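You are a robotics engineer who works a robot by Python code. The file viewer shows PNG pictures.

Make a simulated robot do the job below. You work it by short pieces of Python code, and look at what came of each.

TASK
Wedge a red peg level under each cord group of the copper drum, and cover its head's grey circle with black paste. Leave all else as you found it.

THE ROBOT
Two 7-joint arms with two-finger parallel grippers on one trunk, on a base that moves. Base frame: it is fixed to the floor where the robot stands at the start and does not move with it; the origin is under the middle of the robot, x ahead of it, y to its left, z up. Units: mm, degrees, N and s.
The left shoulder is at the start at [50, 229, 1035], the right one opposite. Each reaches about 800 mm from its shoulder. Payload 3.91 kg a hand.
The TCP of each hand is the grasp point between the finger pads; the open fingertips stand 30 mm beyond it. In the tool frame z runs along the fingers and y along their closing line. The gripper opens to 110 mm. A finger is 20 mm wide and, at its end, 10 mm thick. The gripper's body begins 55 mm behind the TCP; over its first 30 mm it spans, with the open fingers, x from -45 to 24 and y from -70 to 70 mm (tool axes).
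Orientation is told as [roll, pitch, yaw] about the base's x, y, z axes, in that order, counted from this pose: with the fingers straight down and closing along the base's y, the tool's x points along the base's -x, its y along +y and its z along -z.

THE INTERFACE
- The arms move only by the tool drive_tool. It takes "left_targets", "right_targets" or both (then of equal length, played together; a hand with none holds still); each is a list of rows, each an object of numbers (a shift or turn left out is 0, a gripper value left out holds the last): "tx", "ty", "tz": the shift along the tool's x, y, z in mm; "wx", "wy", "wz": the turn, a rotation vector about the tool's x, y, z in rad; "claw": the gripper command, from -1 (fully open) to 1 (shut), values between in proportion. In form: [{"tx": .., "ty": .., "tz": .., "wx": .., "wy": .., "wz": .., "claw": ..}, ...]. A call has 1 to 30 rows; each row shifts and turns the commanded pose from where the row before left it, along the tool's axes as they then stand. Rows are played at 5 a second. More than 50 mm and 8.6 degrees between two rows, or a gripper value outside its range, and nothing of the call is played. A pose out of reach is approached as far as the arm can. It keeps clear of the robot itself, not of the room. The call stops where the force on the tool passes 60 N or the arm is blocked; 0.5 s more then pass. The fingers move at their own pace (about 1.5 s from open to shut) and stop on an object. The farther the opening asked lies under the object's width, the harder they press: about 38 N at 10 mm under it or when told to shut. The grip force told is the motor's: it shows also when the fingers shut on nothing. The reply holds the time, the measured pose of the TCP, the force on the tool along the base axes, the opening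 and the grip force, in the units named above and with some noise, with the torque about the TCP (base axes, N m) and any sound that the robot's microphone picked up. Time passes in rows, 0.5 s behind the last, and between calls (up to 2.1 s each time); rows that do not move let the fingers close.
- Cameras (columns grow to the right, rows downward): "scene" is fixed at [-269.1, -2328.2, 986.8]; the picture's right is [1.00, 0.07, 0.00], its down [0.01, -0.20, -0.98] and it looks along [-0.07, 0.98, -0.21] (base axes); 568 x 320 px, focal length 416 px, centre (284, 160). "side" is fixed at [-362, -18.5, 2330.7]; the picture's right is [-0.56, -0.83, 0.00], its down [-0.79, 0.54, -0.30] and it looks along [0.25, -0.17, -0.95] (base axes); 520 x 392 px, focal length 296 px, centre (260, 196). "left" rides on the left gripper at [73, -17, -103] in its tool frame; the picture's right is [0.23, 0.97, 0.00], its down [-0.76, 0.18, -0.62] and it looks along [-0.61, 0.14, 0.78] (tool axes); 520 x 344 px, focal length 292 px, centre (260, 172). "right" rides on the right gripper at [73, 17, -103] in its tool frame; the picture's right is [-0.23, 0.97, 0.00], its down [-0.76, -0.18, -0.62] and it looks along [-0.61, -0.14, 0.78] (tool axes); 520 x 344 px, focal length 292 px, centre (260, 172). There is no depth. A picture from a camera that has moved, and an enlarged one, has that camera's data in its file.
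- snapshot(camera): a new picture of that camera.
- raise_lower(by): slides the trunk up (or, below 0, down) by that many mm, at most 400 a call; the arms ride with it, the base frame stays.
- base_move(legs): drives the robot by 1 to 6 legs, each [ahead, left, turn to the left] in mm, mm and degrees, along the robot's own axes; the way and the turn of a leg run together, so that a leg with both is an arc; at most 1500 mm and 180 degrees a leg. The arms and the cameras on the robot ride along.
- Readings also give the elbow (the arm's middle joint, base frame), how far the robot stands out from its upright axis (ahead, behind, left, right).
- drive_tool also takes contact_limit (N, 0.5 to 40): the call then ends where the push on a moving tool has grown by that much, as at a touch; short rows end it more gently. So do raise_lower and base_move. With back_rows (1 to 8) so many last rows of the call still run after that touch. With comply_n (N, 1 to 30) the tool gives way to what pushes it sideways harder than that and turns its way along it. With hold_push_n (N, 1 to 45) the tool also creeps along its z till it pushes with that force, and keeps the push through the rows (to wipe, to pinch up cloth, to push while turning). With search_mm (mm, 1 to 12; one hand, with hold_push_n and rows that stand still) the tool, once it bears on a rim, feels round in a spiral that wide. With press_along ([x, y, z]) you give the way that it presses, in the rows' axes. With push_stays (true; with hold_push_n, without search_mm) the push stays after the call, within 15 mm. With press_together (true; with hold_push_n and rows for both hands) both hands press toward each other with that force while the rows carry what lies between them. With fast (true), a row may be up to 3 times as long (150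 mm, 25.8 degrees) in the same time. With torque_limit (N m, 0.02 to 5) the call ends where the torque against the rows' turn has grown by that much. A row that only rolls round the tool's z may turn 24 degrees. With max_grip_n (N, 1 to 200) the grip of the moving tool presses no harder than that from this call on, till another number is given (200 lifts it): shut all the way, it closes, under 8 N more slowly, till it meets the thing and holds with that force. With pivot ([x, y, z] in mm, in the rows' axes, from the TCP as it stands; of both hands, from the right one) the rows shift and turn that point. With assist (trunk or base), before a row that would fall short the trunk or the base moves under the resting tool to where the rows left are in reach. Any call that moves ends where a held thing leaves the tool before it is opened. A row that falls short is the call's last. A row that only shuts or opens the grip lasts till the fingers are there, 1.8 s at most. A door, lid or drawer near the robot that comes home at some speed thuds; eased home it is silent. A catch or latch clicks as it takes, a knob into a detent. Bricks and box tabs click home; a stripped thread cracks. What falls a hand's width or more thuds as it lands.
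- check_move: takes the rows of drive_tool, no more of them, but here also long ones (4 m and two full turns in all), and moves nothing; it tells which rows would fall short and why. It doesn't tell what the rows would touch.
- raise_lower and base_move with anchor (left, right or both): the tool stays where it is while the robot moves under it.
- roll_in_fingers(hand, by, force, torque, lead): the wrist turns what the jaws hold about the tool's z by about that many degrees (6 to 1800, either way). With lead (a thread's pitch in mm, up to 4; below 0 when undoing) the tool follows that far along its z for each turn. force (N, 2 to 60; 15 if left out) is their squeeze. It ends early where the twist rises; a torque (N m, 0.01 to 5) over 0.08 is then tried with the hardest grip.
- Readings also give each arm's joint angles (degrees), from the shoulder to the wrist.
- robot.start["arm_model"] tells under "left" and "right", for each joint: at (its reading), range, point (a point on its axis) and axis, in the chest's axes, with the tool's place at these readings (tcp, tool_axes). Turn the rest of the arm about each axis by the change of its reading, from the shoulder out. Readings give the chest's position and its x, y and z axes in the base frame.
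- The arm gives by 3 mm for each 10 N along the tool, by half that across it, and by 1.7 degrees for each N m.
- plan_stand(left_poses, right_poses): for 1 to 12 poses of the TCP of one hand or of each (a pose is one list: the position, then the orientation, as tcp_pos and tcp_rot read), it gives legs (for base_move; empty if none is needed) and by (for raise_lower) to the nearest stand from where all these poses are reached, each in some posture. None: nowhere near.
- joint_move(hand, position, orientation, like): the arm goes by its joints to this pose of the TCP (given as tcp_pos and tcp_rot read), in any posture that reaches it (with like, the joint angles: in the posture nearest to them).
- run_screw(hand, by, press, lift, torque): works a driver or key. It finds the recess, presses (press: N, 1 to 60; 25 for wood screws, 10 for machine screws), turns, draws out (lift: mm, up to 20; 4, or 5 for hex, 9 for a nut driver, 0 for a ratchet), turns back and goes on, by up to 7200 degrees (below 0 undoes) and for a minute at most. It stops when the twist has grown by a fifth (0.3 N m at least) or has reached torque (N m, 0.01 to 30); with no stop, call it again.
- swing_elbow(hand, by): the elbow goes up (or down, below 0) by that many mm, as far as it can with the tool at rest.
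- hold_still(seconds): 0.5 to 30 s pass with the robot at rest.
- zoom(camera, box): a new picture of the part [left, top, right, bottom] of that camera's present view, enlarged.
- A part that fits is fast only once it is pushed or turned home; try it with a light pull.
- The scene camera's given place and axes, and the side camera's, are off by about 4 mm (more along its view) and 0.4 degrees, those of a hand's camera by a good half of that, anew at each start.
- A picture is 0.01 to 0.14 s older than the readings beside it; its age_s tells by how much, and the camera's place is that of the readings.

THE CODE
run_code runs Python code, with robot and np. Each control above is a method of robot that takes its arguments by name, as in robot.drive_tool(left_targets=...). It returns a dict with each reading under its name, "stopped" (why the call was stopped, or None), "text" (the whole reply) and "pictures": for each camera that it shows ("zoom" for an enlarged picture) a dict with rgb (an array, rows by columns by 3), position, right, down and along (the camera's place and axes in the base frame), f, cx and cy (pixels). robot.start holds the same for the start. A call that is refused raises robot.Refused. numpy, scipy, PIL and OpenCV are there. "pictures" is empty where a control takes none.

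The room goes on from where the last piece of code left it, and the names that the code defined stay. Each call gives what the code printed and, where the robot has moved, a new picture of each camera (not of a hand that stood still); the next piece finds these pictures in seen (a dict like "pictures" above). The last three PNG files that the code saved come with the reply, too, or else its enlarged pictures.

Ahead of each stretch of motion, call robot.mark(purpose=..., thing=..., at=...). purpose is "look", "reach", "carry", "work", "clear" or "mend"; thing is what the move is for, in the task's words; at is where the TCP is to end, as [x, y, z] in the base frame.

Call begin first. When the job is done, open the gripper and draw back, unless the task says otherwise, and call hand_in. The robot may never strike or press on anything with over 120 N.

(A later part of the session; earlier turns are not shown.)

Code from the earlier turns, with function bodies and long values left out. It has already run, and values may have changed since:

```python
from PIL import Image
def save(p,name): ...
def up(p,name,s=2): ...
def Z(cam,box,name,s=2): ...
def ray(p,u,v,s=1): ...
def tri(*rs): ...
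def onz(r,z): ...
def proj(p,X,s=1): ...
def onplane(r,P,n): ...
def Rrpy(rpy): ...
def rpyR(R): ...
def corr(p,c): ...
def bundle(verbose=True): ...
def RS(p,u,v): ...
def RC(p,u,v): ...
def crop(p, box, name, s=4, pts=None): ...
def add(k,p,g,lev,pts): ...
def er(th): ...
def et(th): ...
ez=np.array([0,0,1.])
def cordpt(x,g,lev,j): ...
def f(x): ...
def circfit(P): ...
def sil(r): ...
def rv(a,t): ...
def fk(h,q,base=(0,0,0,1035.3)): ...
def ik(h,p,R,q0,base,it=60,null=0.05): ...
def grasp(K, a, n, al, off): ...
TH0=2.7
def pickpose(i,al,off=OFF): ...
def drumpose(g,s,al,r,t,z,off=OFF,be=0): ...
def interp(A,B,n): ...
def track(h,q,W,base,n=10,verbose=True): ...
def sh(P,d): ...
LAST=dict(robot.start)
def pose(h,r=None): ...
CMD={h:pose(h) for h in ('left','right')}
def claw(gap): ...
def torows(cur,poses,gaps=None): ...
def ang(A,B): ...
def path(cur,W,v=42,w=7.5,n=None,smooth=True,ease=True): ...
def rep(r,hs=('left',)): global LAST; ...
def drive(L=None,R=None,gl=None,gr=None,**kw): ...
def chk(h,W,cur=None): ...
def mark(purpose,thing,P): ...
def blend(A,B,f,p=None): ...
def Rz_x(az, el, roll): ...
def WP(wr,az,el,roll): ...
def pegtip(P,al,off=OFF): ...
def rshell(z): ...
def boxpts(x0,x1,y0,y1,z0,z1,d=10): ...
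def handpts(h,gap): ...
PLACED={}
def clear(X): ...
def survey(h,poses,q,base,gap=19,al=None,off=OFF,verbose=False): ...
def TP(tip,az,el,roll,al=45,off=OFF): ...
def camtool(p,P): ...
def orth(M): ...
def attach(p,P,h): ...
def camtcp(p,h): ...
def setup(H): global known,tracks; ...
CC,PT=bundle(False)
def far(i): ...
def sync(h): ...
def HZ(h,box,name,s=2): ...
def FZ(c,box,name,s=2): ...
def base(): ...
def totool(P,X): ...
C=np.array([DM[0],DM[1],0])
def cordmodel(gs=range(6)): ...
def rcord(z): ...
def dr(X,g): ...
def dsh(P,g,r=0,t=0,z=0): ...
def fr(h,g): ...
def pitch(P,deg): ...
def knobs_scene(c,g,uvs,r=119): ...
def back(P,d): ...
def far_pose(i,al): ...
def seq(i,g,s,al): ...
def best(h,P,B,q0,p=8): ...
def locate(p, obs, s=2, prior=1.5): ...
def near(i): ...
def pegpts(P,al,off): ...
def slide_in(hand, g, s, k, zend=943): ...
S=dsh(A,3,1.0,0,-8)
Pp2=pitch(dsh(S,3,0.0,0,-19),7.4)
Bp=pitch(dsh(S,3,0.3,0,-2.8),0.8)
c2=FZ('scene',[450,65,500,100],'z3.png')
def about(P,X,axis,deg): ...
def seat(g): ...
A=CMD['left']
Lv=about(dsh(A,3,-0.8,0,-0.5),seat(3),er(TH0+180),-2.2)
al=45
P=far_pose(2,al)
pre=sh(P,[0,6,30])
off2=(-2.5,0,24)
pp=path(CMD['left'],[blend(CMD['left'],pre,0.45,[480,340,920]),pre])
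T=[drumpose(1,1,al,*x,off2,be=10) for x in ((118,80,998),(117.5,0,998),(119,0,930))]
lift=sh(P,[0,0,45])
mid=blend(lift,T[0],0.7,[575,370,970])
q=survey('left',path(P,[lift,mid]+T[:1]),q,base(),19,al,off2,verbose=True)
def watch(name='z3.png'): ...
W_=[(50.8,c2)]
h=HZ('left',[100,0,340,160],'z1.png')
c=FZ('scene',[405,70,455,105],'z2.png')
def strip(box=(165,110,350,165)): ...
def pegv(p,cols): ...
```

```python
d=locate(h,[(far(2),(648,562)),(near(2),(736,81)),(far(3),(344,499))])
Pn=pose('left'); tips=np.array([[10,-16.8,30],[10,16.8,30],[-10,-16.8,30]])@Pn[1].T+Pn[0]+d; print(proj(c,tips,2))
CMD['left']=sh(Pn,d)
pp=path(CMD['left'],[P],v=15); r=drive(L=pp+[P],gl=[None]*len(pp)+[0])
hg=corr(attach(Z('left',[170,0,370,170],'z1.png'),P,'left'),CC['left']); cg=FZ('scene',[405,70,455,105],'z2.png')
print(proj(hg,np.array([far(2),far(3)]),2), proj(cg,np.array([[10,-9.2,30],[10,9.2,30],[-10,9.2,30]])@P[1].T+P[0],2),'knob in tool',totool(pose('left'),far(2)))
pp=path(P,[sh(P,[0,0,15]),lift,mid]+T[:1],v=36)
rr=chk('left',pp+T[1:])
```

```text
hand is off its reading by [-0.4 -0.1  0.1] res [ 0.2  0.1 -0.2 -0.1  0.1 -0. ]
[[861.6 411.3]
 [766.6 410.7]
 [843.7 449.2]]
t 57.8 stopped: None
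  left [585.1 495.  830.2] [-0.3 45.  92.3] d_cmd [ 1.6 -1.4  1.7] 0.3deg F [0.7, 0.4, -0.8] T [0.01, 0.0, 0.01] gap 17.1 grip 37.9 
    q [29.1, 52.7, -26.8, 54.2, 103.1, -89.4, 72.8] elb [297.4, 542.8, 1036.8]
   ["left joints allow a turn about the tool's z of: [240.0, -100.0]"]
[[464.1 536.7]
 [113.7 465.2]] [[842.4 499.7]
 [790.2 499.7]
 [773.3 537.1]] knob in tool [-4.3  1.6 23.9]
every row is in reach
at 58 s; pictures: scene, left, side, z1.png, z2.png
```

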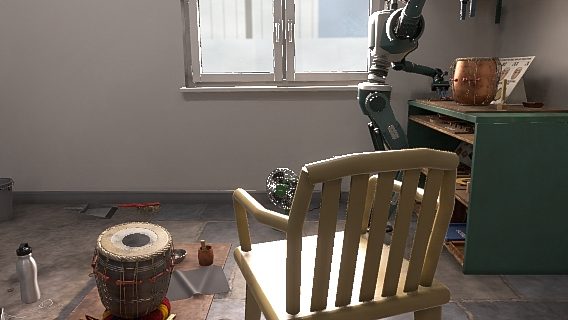

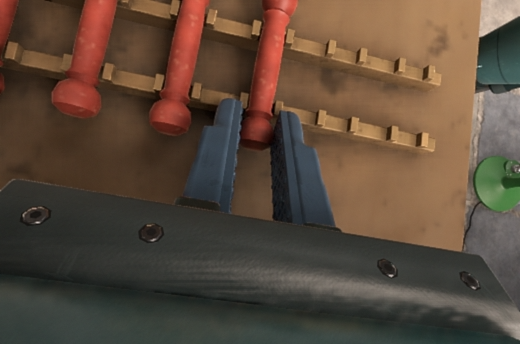

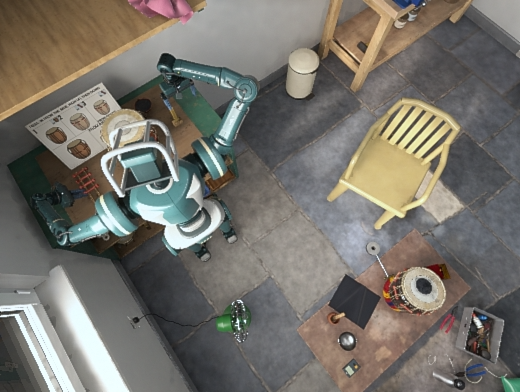

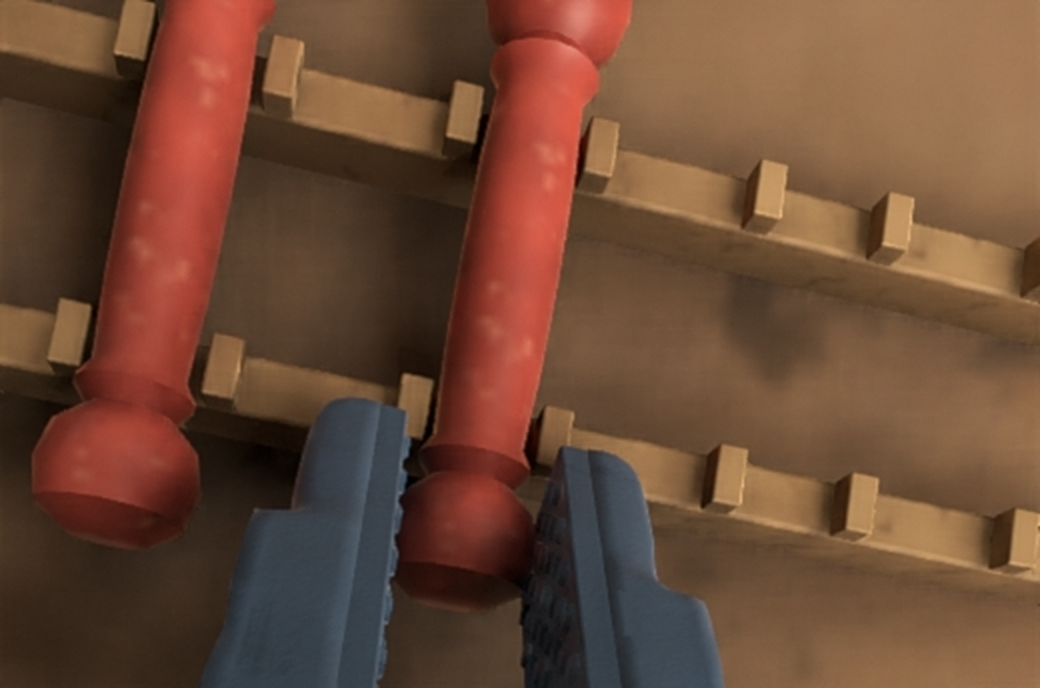

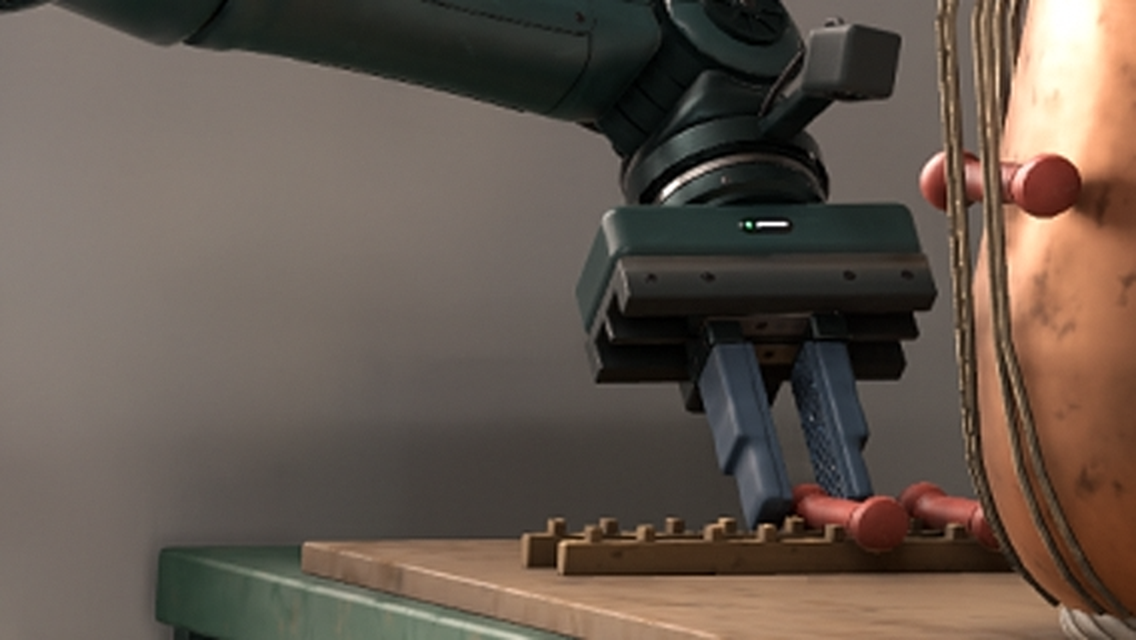

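```python
off2=(-3,0,24.5)
mark('carry','red peg',T[0])
r=drive(L=pp)
h=HZ('left',[130,0,520,230],'z1.png'); s_=FZ('side',[75,115,135,165],'z2.png')
K=pegpts(pose('left'),al,off2); print([dr(k,1) for k in K],proj(s_,K,2),proj(h,K,2))
print('camtcp-reading',camtcp(r['pictures']['left'],'left')[0]-pose('left')[0] if r['pictures'] else None,'fk',fk('left',LAST['left_joint angles'],base())[0]-pose('left')[0])
def kinks(g,zs=(1014.5,983,883)): return np.array([C+er(TH0+60*g)*rcord(z)+et(TH0+60*g)*t+ez*z for z in zs for t in(-18,-11.5,11.5,18)])
crop(h,(0,0,1040,688),'z1.png',2,proj(h,np.r_[kinks(1),kinks(2)],2))
```

```text
t 61.4 stopped: None
  left [ 582.2  285.9 1001.7] [  82.9    7.3 -162.7] d_cmd [-0.6 -0.8  0.4] 0.2deg F [-0.6, 0.4, -0.6] T [0.03, -0.01, -0.03] gap 17.1 grip 37.6 
    q [14.5, 63.3, -28.4, 103.1, 147.2, -47.1, 172.2] elb [245.1, 572.1, 1061.9]
   ["left joints allow a turn about the tool's z of: [360.0, -10.0]"]
[array([116.4, 116.8, 998.3]), array([116.4,  43.4, 998.5])] [[505.6 659.1]
 [511.9 451.1]] [[335.3 355.9]
 [396.3  -0.9]]
camtcp-reading None fk [ 0.2  3.  -0.8]
at 61 s; pictures: scene, left, side, z2.png, z1.png
```

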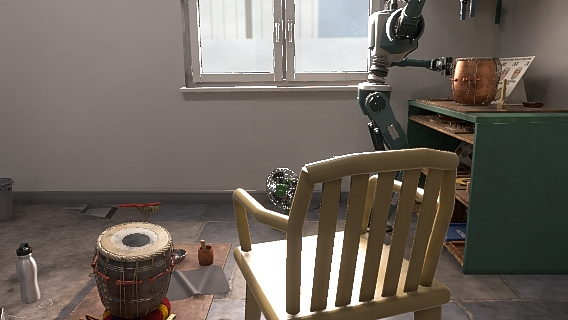

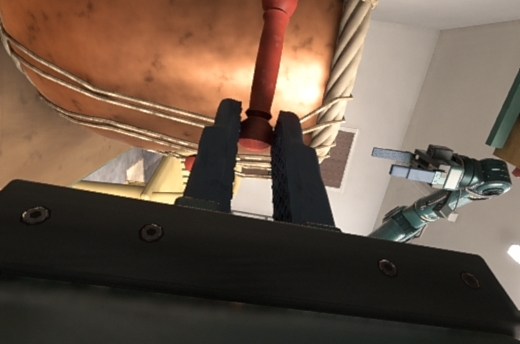

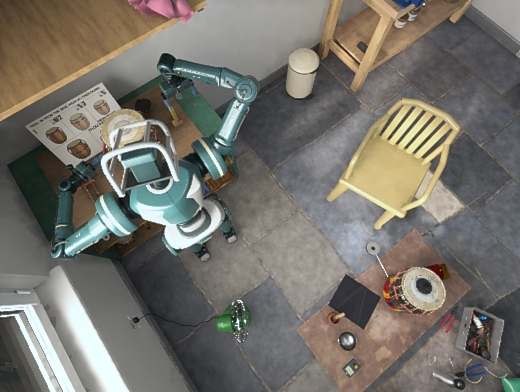

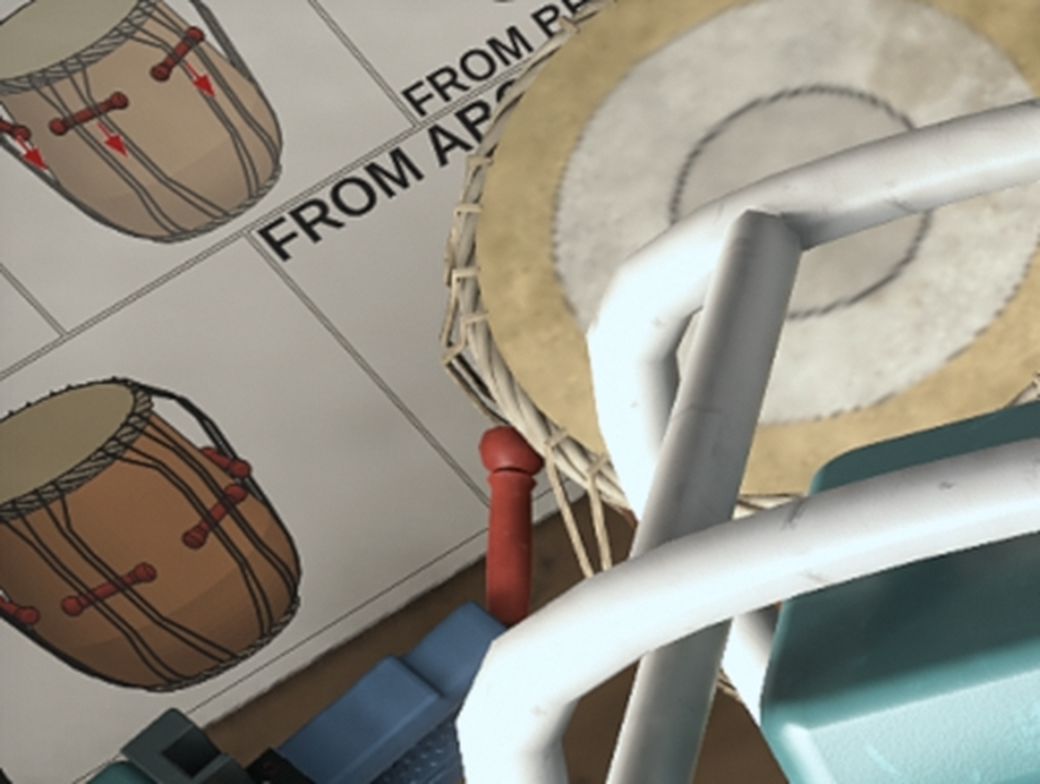

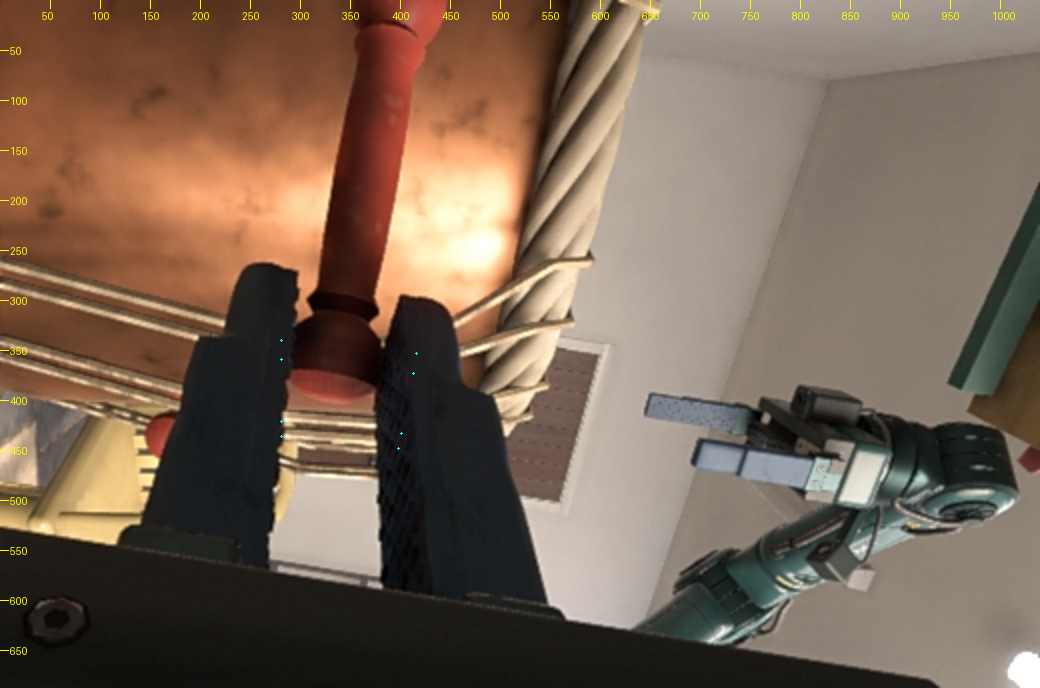

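```python
Kf=tri(ray(s_,511.5,453,2),ray(h,401,-3,2)); k=dr(Kf[0],1); print(k,Kf[1])
assert abs(k[0]-117)<1.5
r=slide_in('left',1,1,k)
h=HZ('left',[0,0,390,230],'z1.png')
crop(h,(0,0,1040,688),'z1.png',2,proj(h,np.r_[kinks(1)],2)); print([dr(k,1) for k in pegpts(pose('left'),al,off2)])
```

```text
[116.8  43.7 999.1] [0.6126837168288253, 0.6126837168287432]
t 67.2 stopped: None
  left [654.4 251.4 947.2] [  83.2    7.5 -162.4] d_cmd [-0.8 -0.2  2. ] 0.6deg F [0.8, 1.4, 0.9] T [-0.04, -0.02, 0.09] gap 17.1 grip 37.6 
    q [33.6, 49.9, -48.1, 82.7, 148.0, -48.4, 165.1] elb [317.6, 525.6, 1031.3]
   ["left joints allow a turn about the tool's z of: [350.0, -10.0]"]
  F r,t,z [ 1.6 -0.1  0.9]  T r,t,z [-0.04, 0.03, 0.09]
[array([118.9,  36.7, 943.9]), array([119.3, -36.7, 944.6])]
at 67 s; pictures: scene, left, side, z1.png
```

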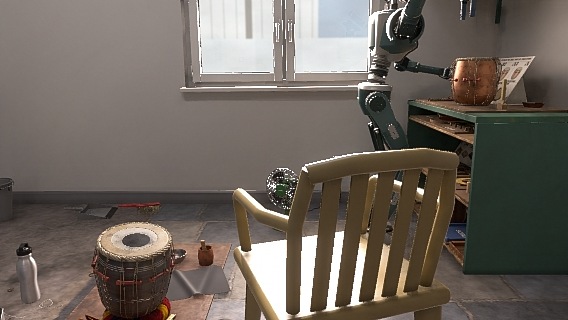

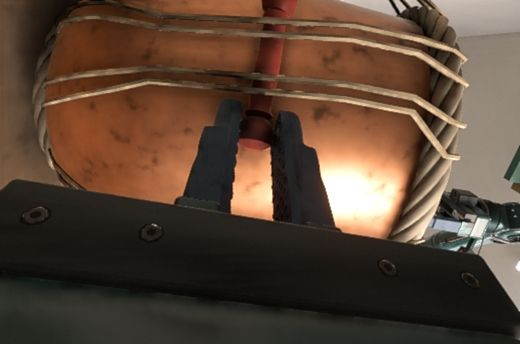

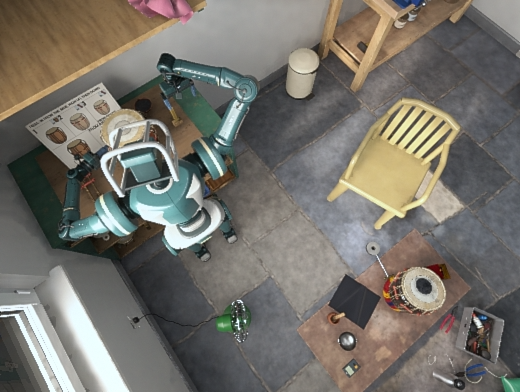

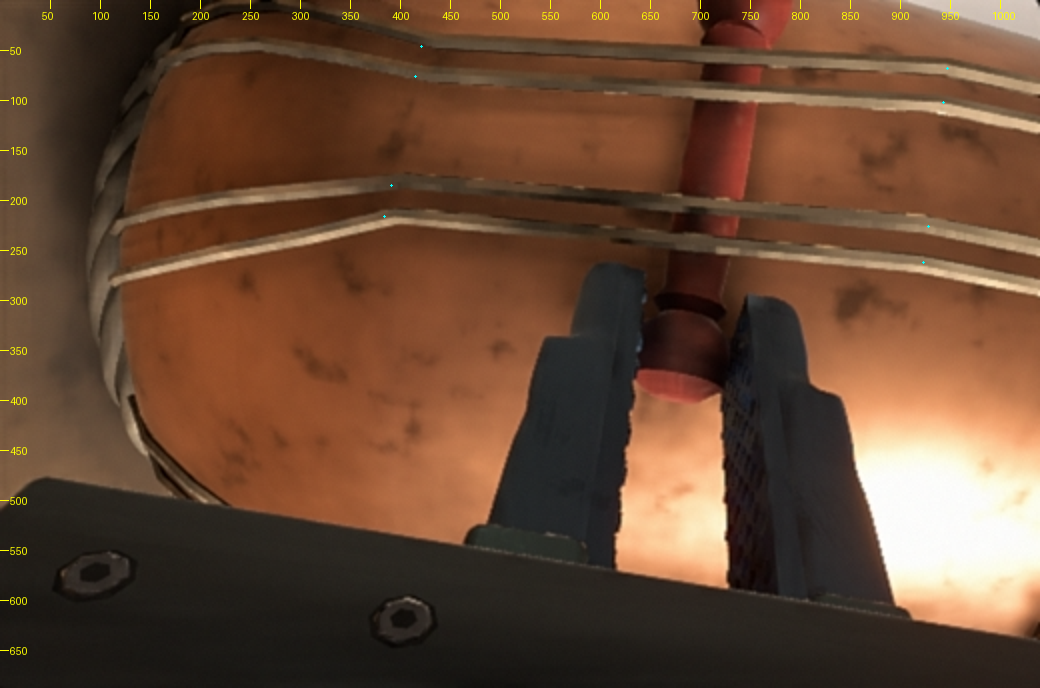

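```python
def D(hand,pp,g=None,**kw): return drive(L=pp,gl=g,**kw) if hand=='left' else drive(R=pp,gr=g,**kw)
def press(hand,g,drad,dz):
    A=CMD[hand]; S=dsh(A,g,drad,0,-dz); Pp=pitch(dsh(S,g,0.1,0,-13),4.2)
    mark('work','red peg',S)
    r=D(hand,path(A,[S],n=2,ease=False)+path(S,[Pp],n=4,ease=False)+[Pp]*2); fr(hand,g)
    return S,Pp
def easeoff(hand,g,S,Pp):
    Bp=pitch(dsh(S,g,0.0,0,-2.2),1.4)
    r=D(hand,path(Pp,[Bp],n=3,ease=False)+[Bp]*2); fr(hand,g)
S,Pp=press('left',1,1.6,9)
h=HZ('left',[0,0,390,230],'z1.png'); print([dr(k,1) for k in pegpts(pose('left'),al,off2)])
if LAST['left_wrist_force'][2]>14:
    easeoff('left',1,S,Pp)
    h=HZ('left',[0,0,390,230],'z2.png'); K=pegpts(pose('left'),al,off2); print([dr(k,1) for k in K])
    crop(h,(0,0,1040,688),'z2.png',2,proj(h,np.r_[kinks(1),K],2))
```

```text
t 68.9 stopped: None
  left [656.2 251.5 936.7] [  81.3    8.5 -163.1] d_cmd [ 0.3 -1.6 13.5] 3.0deg F [-0.3, 2.5, 19.4] T [-0.63, -0.52, -0.11] gap 17.4 grip 38.1 
    q [34.1, 49.4, -49.1, 81.3, 146.2, -48.8, 164.7] elb [319.4, 527.8, 1032.2]
   ["left joints allow a turn about the tool's z of: [350.0, -10.0]"]
  F r,t,z [ 2.1  1.4 19.4]  T r,t,z [-0.75, 0.32, -0.11]
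[array([119.8,  35.3, 932.6]), array([119.6, -38.1, 932.5])]
t 70.1 stopped: None
  left [656.4 251.5 936.7] [  81.7    7.8 -163.1] d_cmd [ 0.5 -1.5  2.7] 0.8deg F [0.7, 0.5, 3.3] T [-0.12, -0.15, -0.03] gap 17.4 grip 38.6 
    q [33.9, 49.3, -48.8, 81.2, 146.6, -49.2, 165.0] elb [320.9, 523.1, 1031.5]
   ["left joints allow a turn about the tool's z of: [350.0, -10.0]"]
  F r,t,z [ 0.8 -0.4  3.3]  T r,t,z [-0.19, 0.04, -0.03]
[array([119.8,  35.2, 932.8]), array([119.6, -38.2, 932.4])]
at 70 s; pictures: scene, left, side, z1.png, z2.png
```

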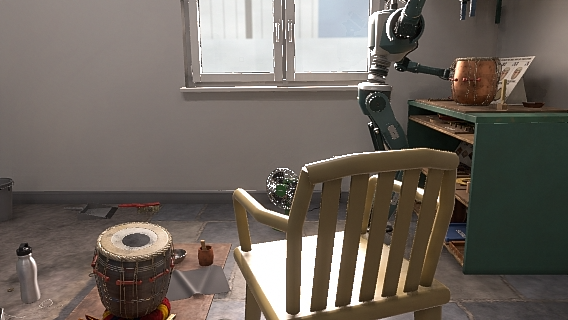

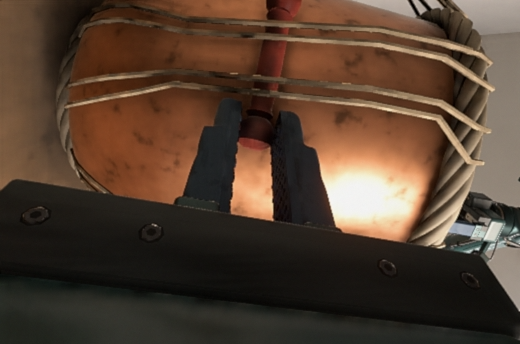

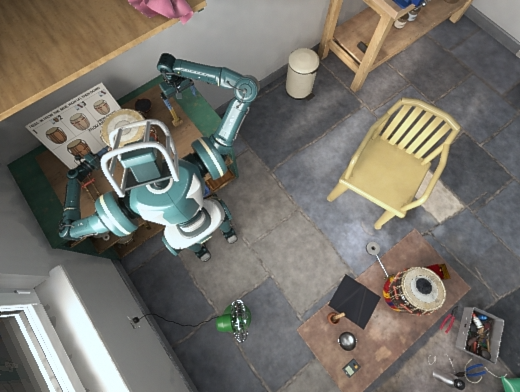

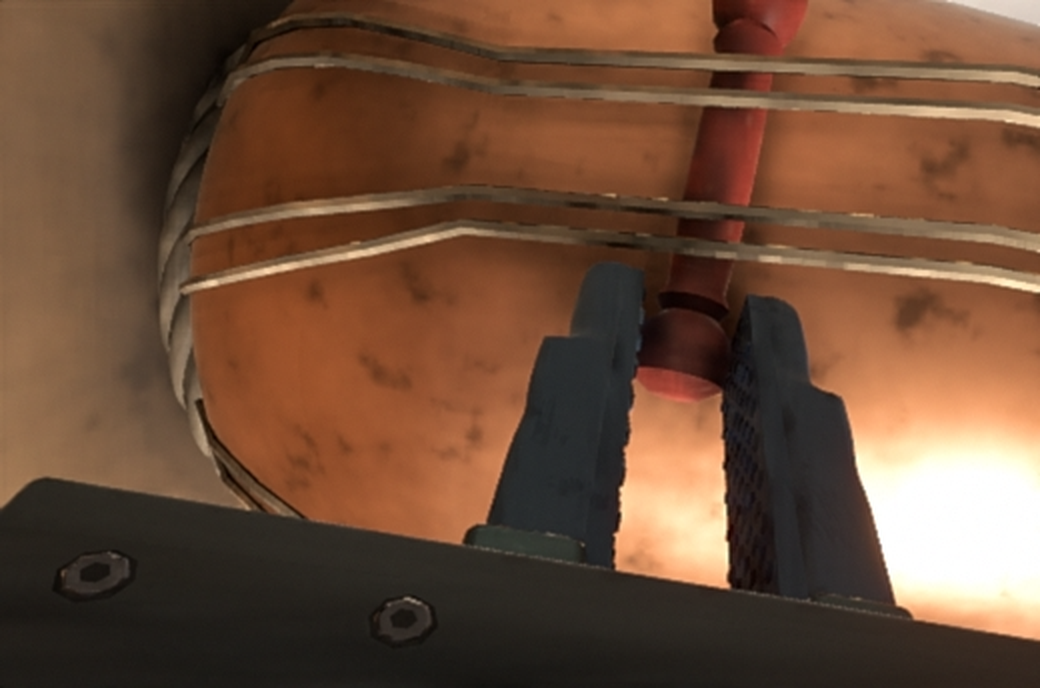

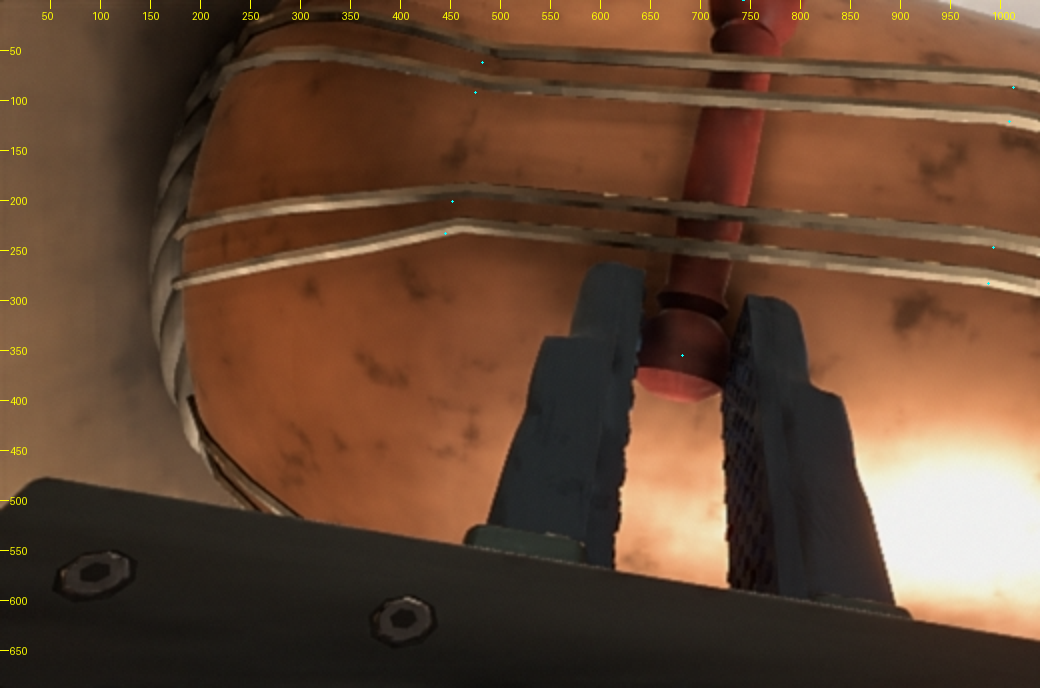

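```python
def release(hand,g,s,lev=1.2,up=0.6,gap=33):
    A=CMD[hand]; Lv=about(dsh(A,g,0,0,up),seat(g),er(TH0+60*g),s*lev)
    mark('clear','red peg',back(Lv,28))
    r=D(hand,[Lv,Lv,Lv]+path(Lv,[back(Lv,28)],v=18),[None,gap]); PLACED[g]=934
release('left',1,1)
h=HZ('left',[60,0,450,230],'z1.png')
al=62; off3=(-1,0,23.5); P=pickpose(3,al,off3); pre=sh(P,[0,4,30])
pp=path(CMD['left'],[blend(CMD['left'],pre,0.35,[630,365,925]),pre])
T=[drumpose(2,-1,al,*x,off3,be=7) for x in ((118,80,998),(117.5,0,998),(119,0,930))]
lift=sh(P,[0,0,45]); mid=blend(lift,T[0],0.7,[650,370,970])
rr=chk('left',pp+[P,lift,mid]+T+[pitch(dsh(T[-1],1,0,0,-10),4.2),back(T[-1],28)])
q=survey('left',pp,LAST['left_joint angles'],base(),33); q=survey('left',path(P,[lift,mid]+T[:1]),q,base(),19,al,off3); q=survey('left',path(T[0],T[1:],v=10,smooth=False),q,base(),18,al,off3)
```

```text
t 71.9 stopped: None
  left [645.8 278.1 941.6] [  80.6    6.4 -163.1] d_cmd [-1.6 -1.2  1.4] 0.2deg F [-0.2, -0.3, 0.5] T [0.0, 0.01, -0.04] gap 33.4 grip 0.1 
    q [34.0, 54.2, -49.8, 82.8, 149.8, -50.7, 165.1] elb [311.9, 540.3, 1045.9]
   ["left joints allow a turn about the tool's z of: [360.0, -10.0]"]
every row is in reach
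n 15 ikerr 0 near: [('fing-shell', 39, 0), ('fing-cord', 34, 0), ('fing-peg', 22, 0), ('fing-board', 38, 14), ('fing-rack', 10, 14)] 
  qmin [ 35.  54. -55.  58. 101. -88.  85.] qmax [ 50.  58. -49.  80. 148. -55. 163.]
n 16 ikerr 0 near: [('fing-cord', 29, 15), ('fing-board', 34, 0), ('fing-rack', 5, 0), ('peg-shell', 12, 15), ('peg-cord', 18, 15), ('peg-board', 34, 0), ('peg-rack', 5, 0)] 
  qmin [ 34.  38. -55.  61. 101. -82.   8.] qmax [ 49.  65. -26.  76. 129. -71.  85.]
n 16 ikerr 0 near: [('fing-shell', 4, 15), ('fing-cord', 5, 15), ('fing-peg', 36, 15), ('peg-shell', -3, 15), ('peg-cord', -5, 15), ('peg-peg', 36, 14)] 
  qmin [ 18.  34. -25.  69. 120. -81.   7.] qmax [ 36.  40. -17.  90. 128. -73.  15.]
at 72 s; pictures: scene, left, side, z1.png
```

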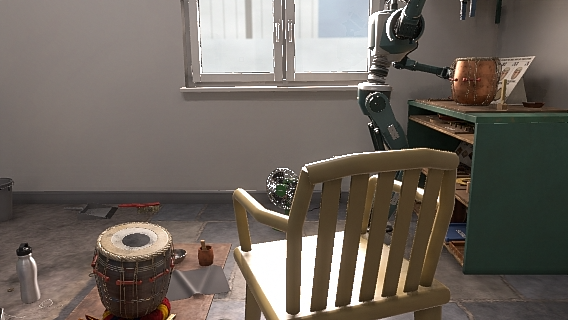

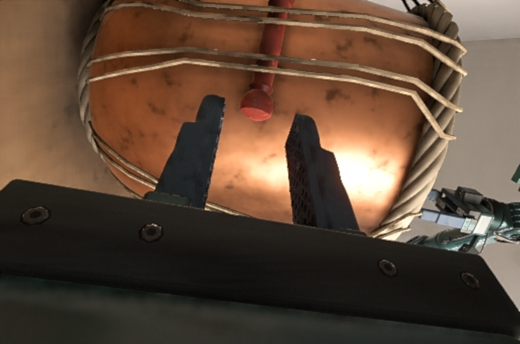

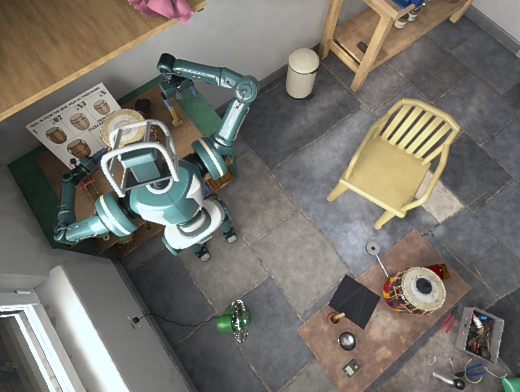

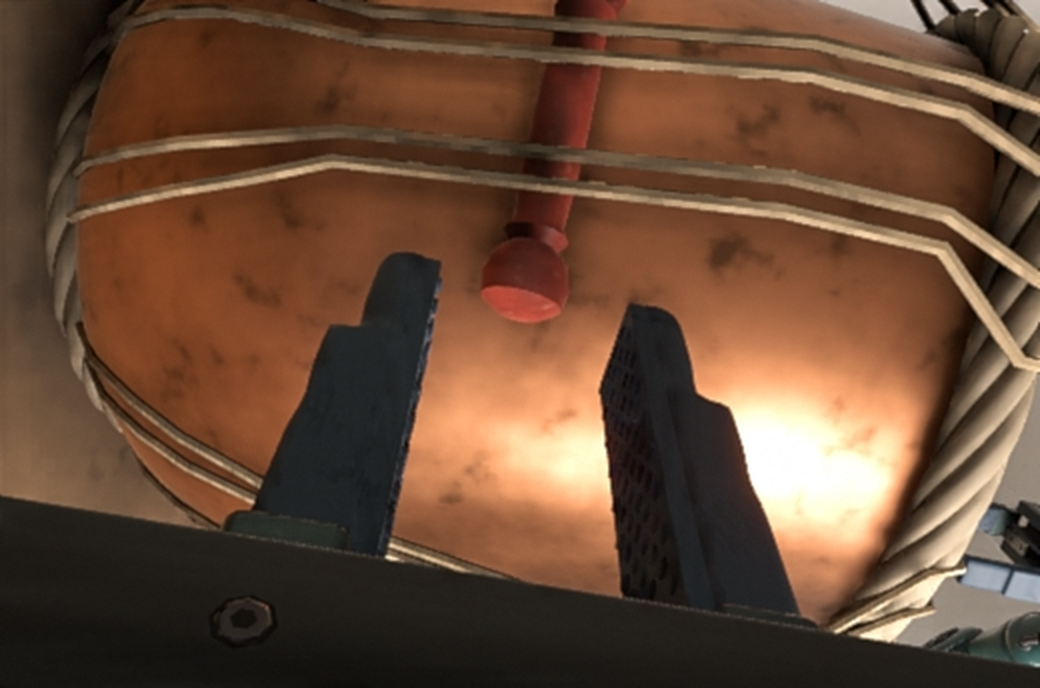

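```python
knobs_scene(h,1,[(525,280),(580,12)])
mark('reach','red peg',P)
r=drive(L=pp)
h=HZ('left',[70,0,330,170],'z1.png')
print(proj(h,np.array([far(3),far(4),far(5)]),2))
```

```text
[array([119. ,  35.4, 932.6]), array([119. , -28.3, 932.3])] tilt 0.3
t 75.5 stopped: None
  left [624.  496.  862.1] [-0.3 28.1 92.3] d_cmd [-1.6 -1.2  0.4] 0.4deg F [-0.5, -1.0, 0.4] T [-0.01, 0.01, 0.0] gap 33.4 grip 0.1 
    q [48.3, 59.0, -54.6, 62.0, 101.6, -80.0, 85.1] elb [328.2, 559.4, 1090.2]
   ["left joints allow a turn about the tool's z of: [250.0, -80.0]"]
[[722.1 492.6]
 [433.9 434.2]
 [124.8 371.6]]
at 76 s; pictures: scene, left, side, z1.png
```

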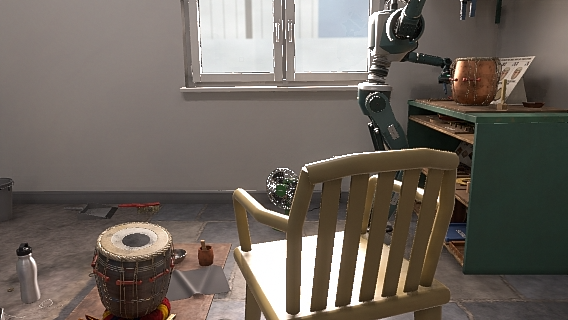

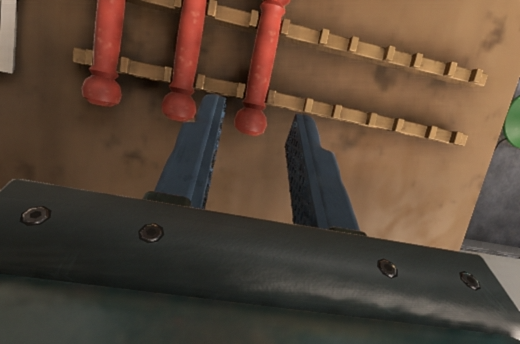

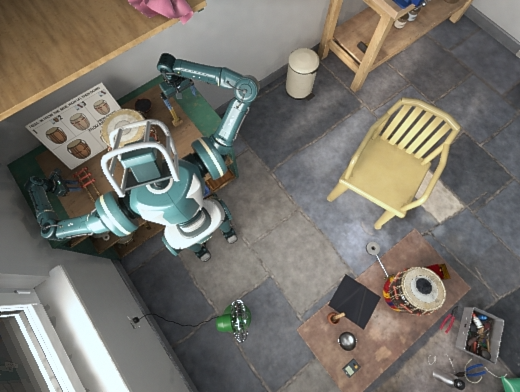

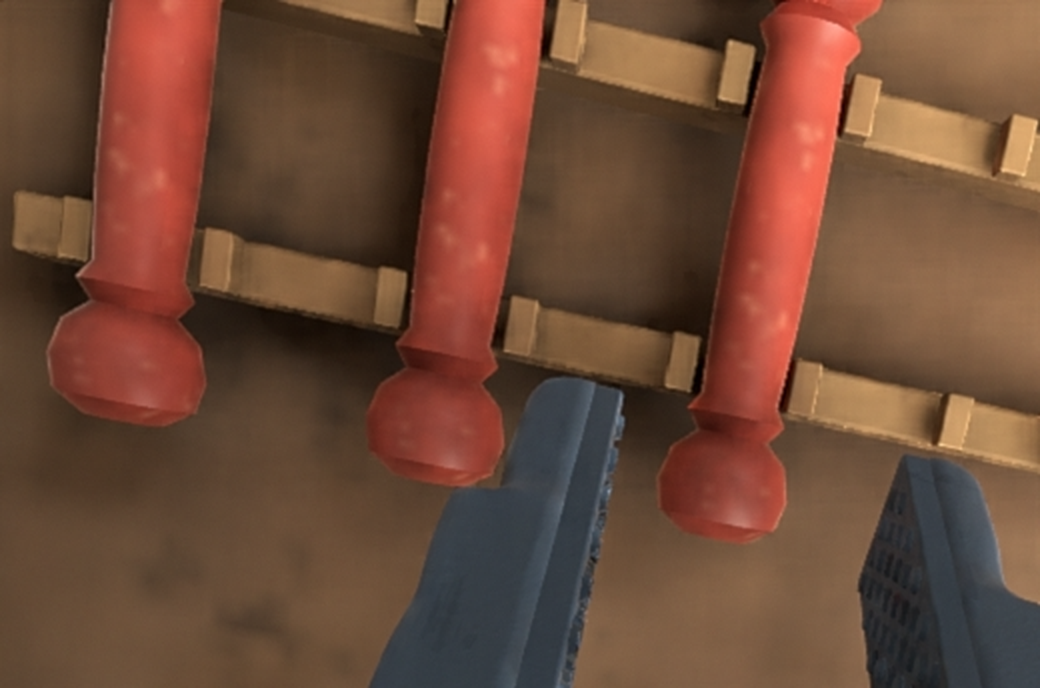

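```python
d=locate(h,[(far(3),(722,487)),(far(4),(435,428)),(far(5),(126,364))])
CMD['left']=sh(pose('left'),d)
pp=path(CMD['left'],[P],v=15); r=drive(L=pp+[P],gl=[None]*len(pp)+[0])
hg=corr(attach(Z('left',[170,0,370,170],'z1.png'),P,'left'),CC['left'])
print(proj(hg,np.array([far(3),far(4)]),2),'knob in tool',totool(pose('left'),far(3)))
assert 16<LAST['left_finger_gap']<19
pp=path(P,[sh(P,[0,0,15]),lift,mid]+T[:1],v=36)
mark('carry','red peg',T[0])
r=drive(L=pp)
h=HZ('left',[60,0,450,230],'z3.png'); s_=FZ('side',[75,115,135,165],'z2.png')
K=pegpts(pose('left'),al,off3); print([dr(k,2) for k in K],proj(s_,K,2),proj(h,K,2))
print('fk',fk('left',LAST['left_joint angles'],base())[0]-pose('left')[0])
crop(h,(0,0,1040,688),'z3.png',2,proj(h,np.r_[kinks(1),kinks(2)],2))
```

```text
hand is off its reading by [-0.1  0.9  0.3] res [ 0.1 -0.1 -0.1 -0.  -0.   0.2]
t 77.4 stopped: None
  left [626.7 492.  831.3] [-0.1 27.8 92.7] d_cmd [ 1.1 -1.2 -0.4] 0.2deg F [1.0, 0.5, 0.3] T [-0.02, 0.0, -0.03] gap 17.1 grip 37.6 
    q [48.0, 56.6, -57.8, 58.3, 102.1, -76.5, 83.1] elb [333.4, 547.2, 1082.3]
   ["left joints allow a turn about the tool's z of: [250.0, -90.0]"]
[[465.9 530.6]
 [113.5 458.8]] knob in tool [-1.9  1.1 22.6]
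t 81.2 stopped: None
  left [ 671.2  289.  1003.3] [-83.6   3.3   5.1] d_cmd [ 2.3 -1.5  2.7] 0.3deg F [0.5, 0.4, -0.6] T [0.03, -0.03, 0.03] gap 17.1 grip 37.8 
    q [39.7, 41.7, -32.2, 67.7, 133.7, -78.9, 6.5] elb [354.4, 498.3, 1027.7]
   ["left joints allow a turn about the tool's z of: [180.0, -180.0]"]
[array([ 115.5, -117.8, 1000.6]), array([ 115.2,  -44.4, 1000.5])] [[371.3 457.4]
 [570.3 536.9]] [[524.4 349.6]
 [612.1 -82.4]]
fk [-1.4  2.8 -1.6]
at 81 s; pictures: scene, left, side, z1.png, z2.png, z3.png
```

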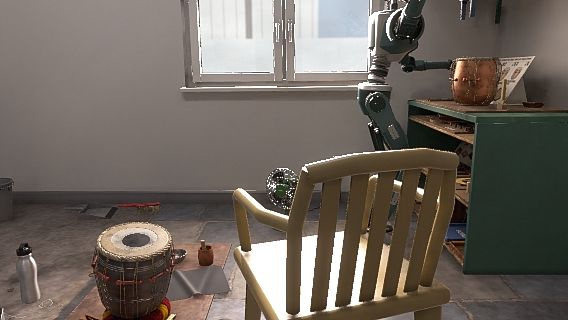

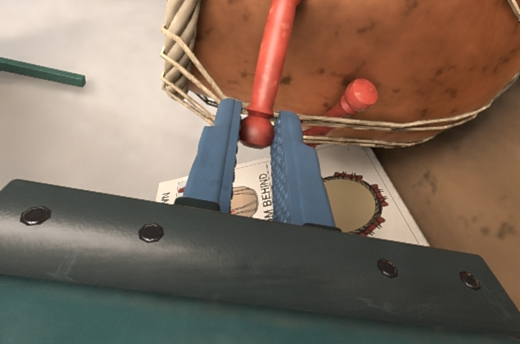

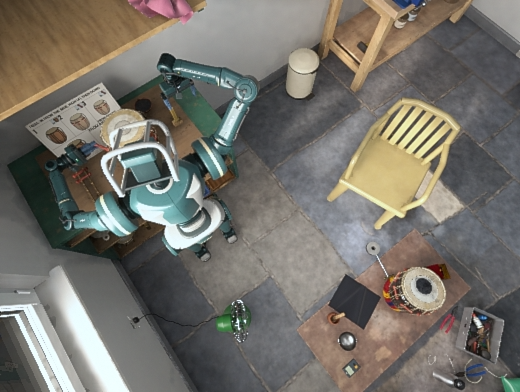

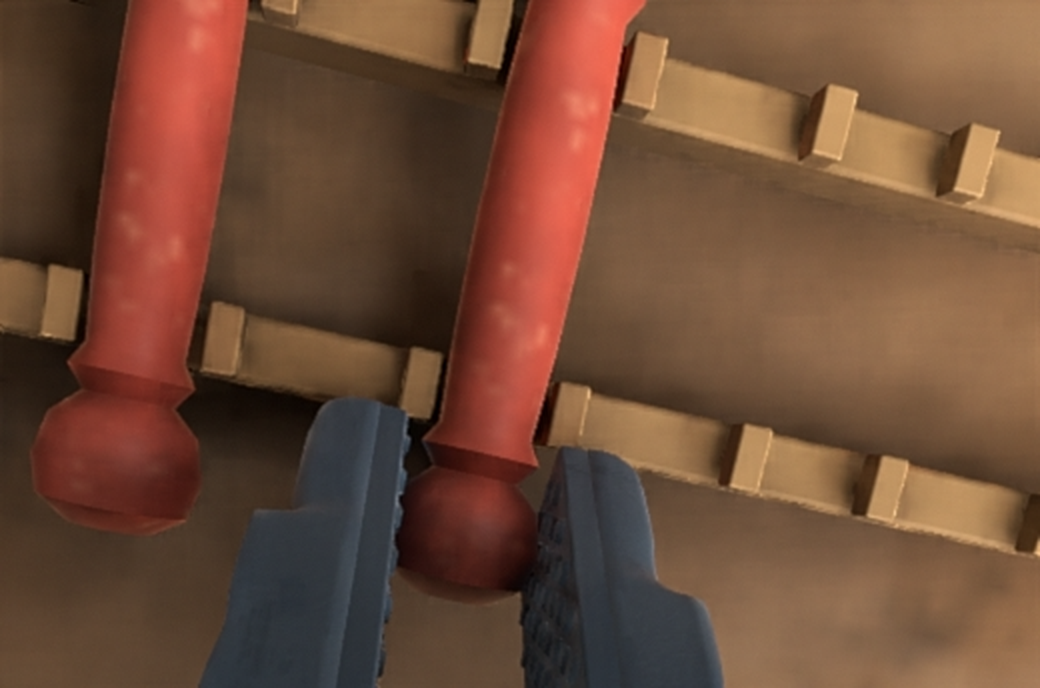

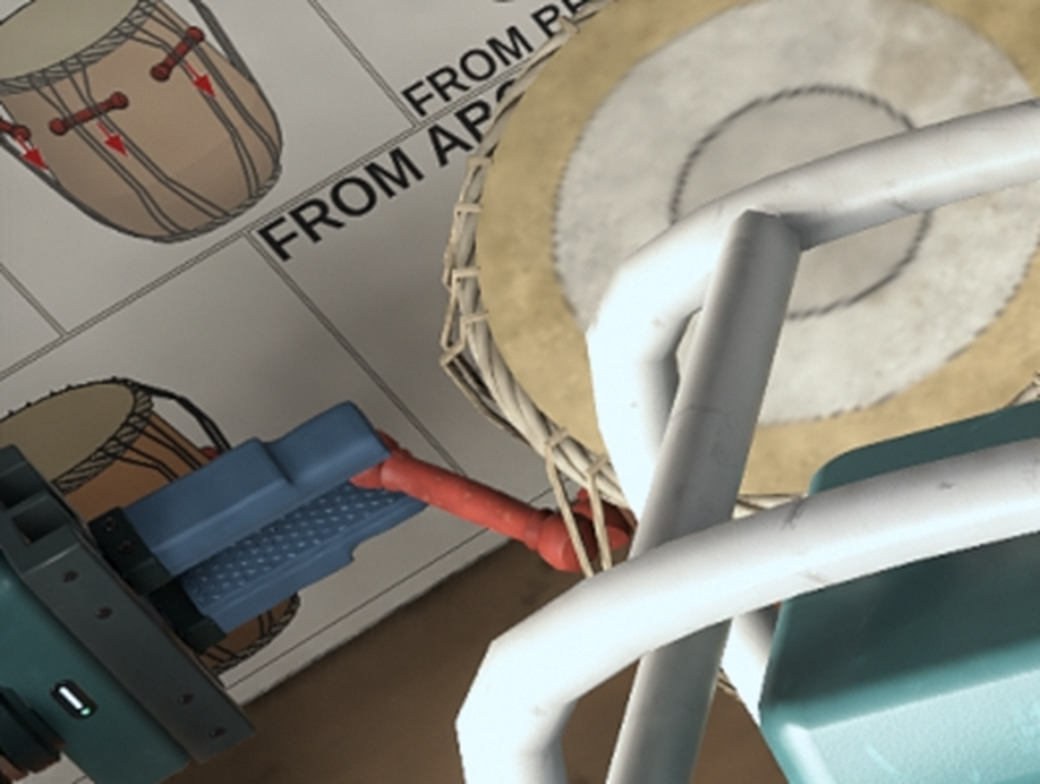

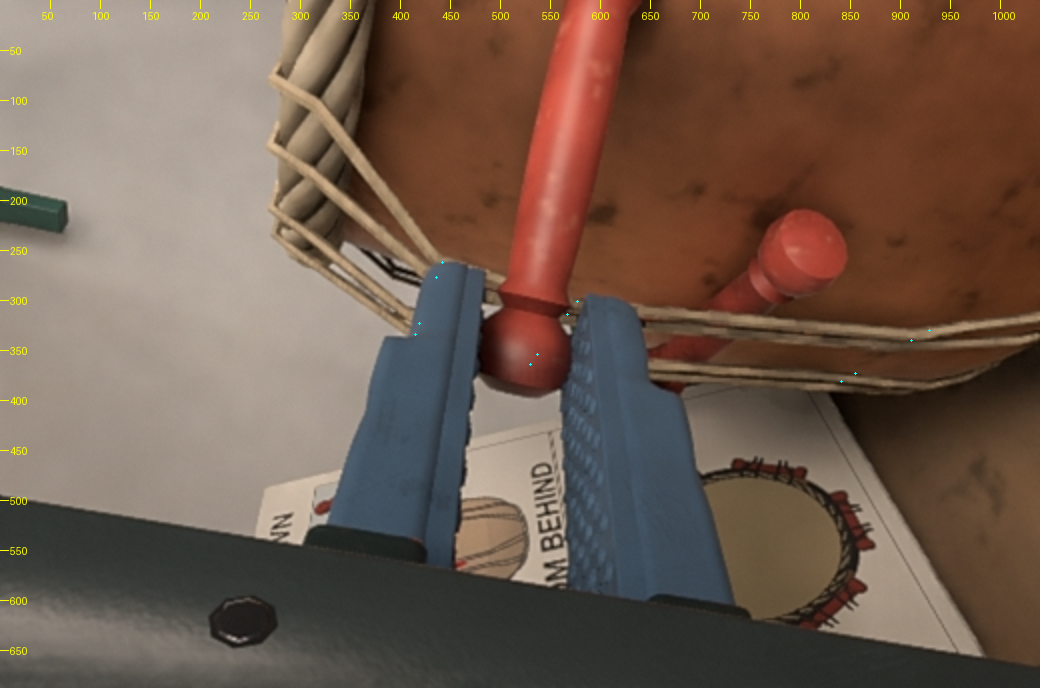

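```python
k=dr(onz(ray(s_,568,543,2),1000),2); print(k,dr(onz(ray(s_,420,482,2),1000),2))
assert abs(k[0]-117)<2
r=slide_in('left',2,-1,k)
h=HZ('left',[60,0,450,230],'z1.png')
crop(h,(0,0,1040,688),'z1.png',2,proj(h,np.r_[kinks(2)],2)); print([dr(k,2) for k in pegpts(pose('left'),al,off3)])
c=FZ('scene',[425,62,475,97],'z2.png')
```

```text
[ 117.2  -44.4 1000. ] [ 116.8  -99.4 1000. ]
t 87.0 stopped: None
  left [601.5 248.2 945.4] [-83.5   3.4   5.2] d_cmd [1.7 0.3 1.8] 0.5deg F [-1.4, 2.8, 1.1] T [-0.03, 0.04, -0.04] gap 17.1 grip 38.3 
    q [24.1, 45.2, -32.5, 83.8, 134.9, -67.5, 1.6] elb [296.3, 509.1, 999.3]
   ["left joints allow a turn about the tool's z of: [180.0, -180.0]"]
  F r,t,z [ 3.1 -0.3  1.1]  T r,t,z [0.05, 0.0, -0.04]
[array([118.8, -37.2, 942.7]), array([118.4,  36.2, 942.6])]
at 87 s; pictures: scene, left, side, z1.png, z2.png
```

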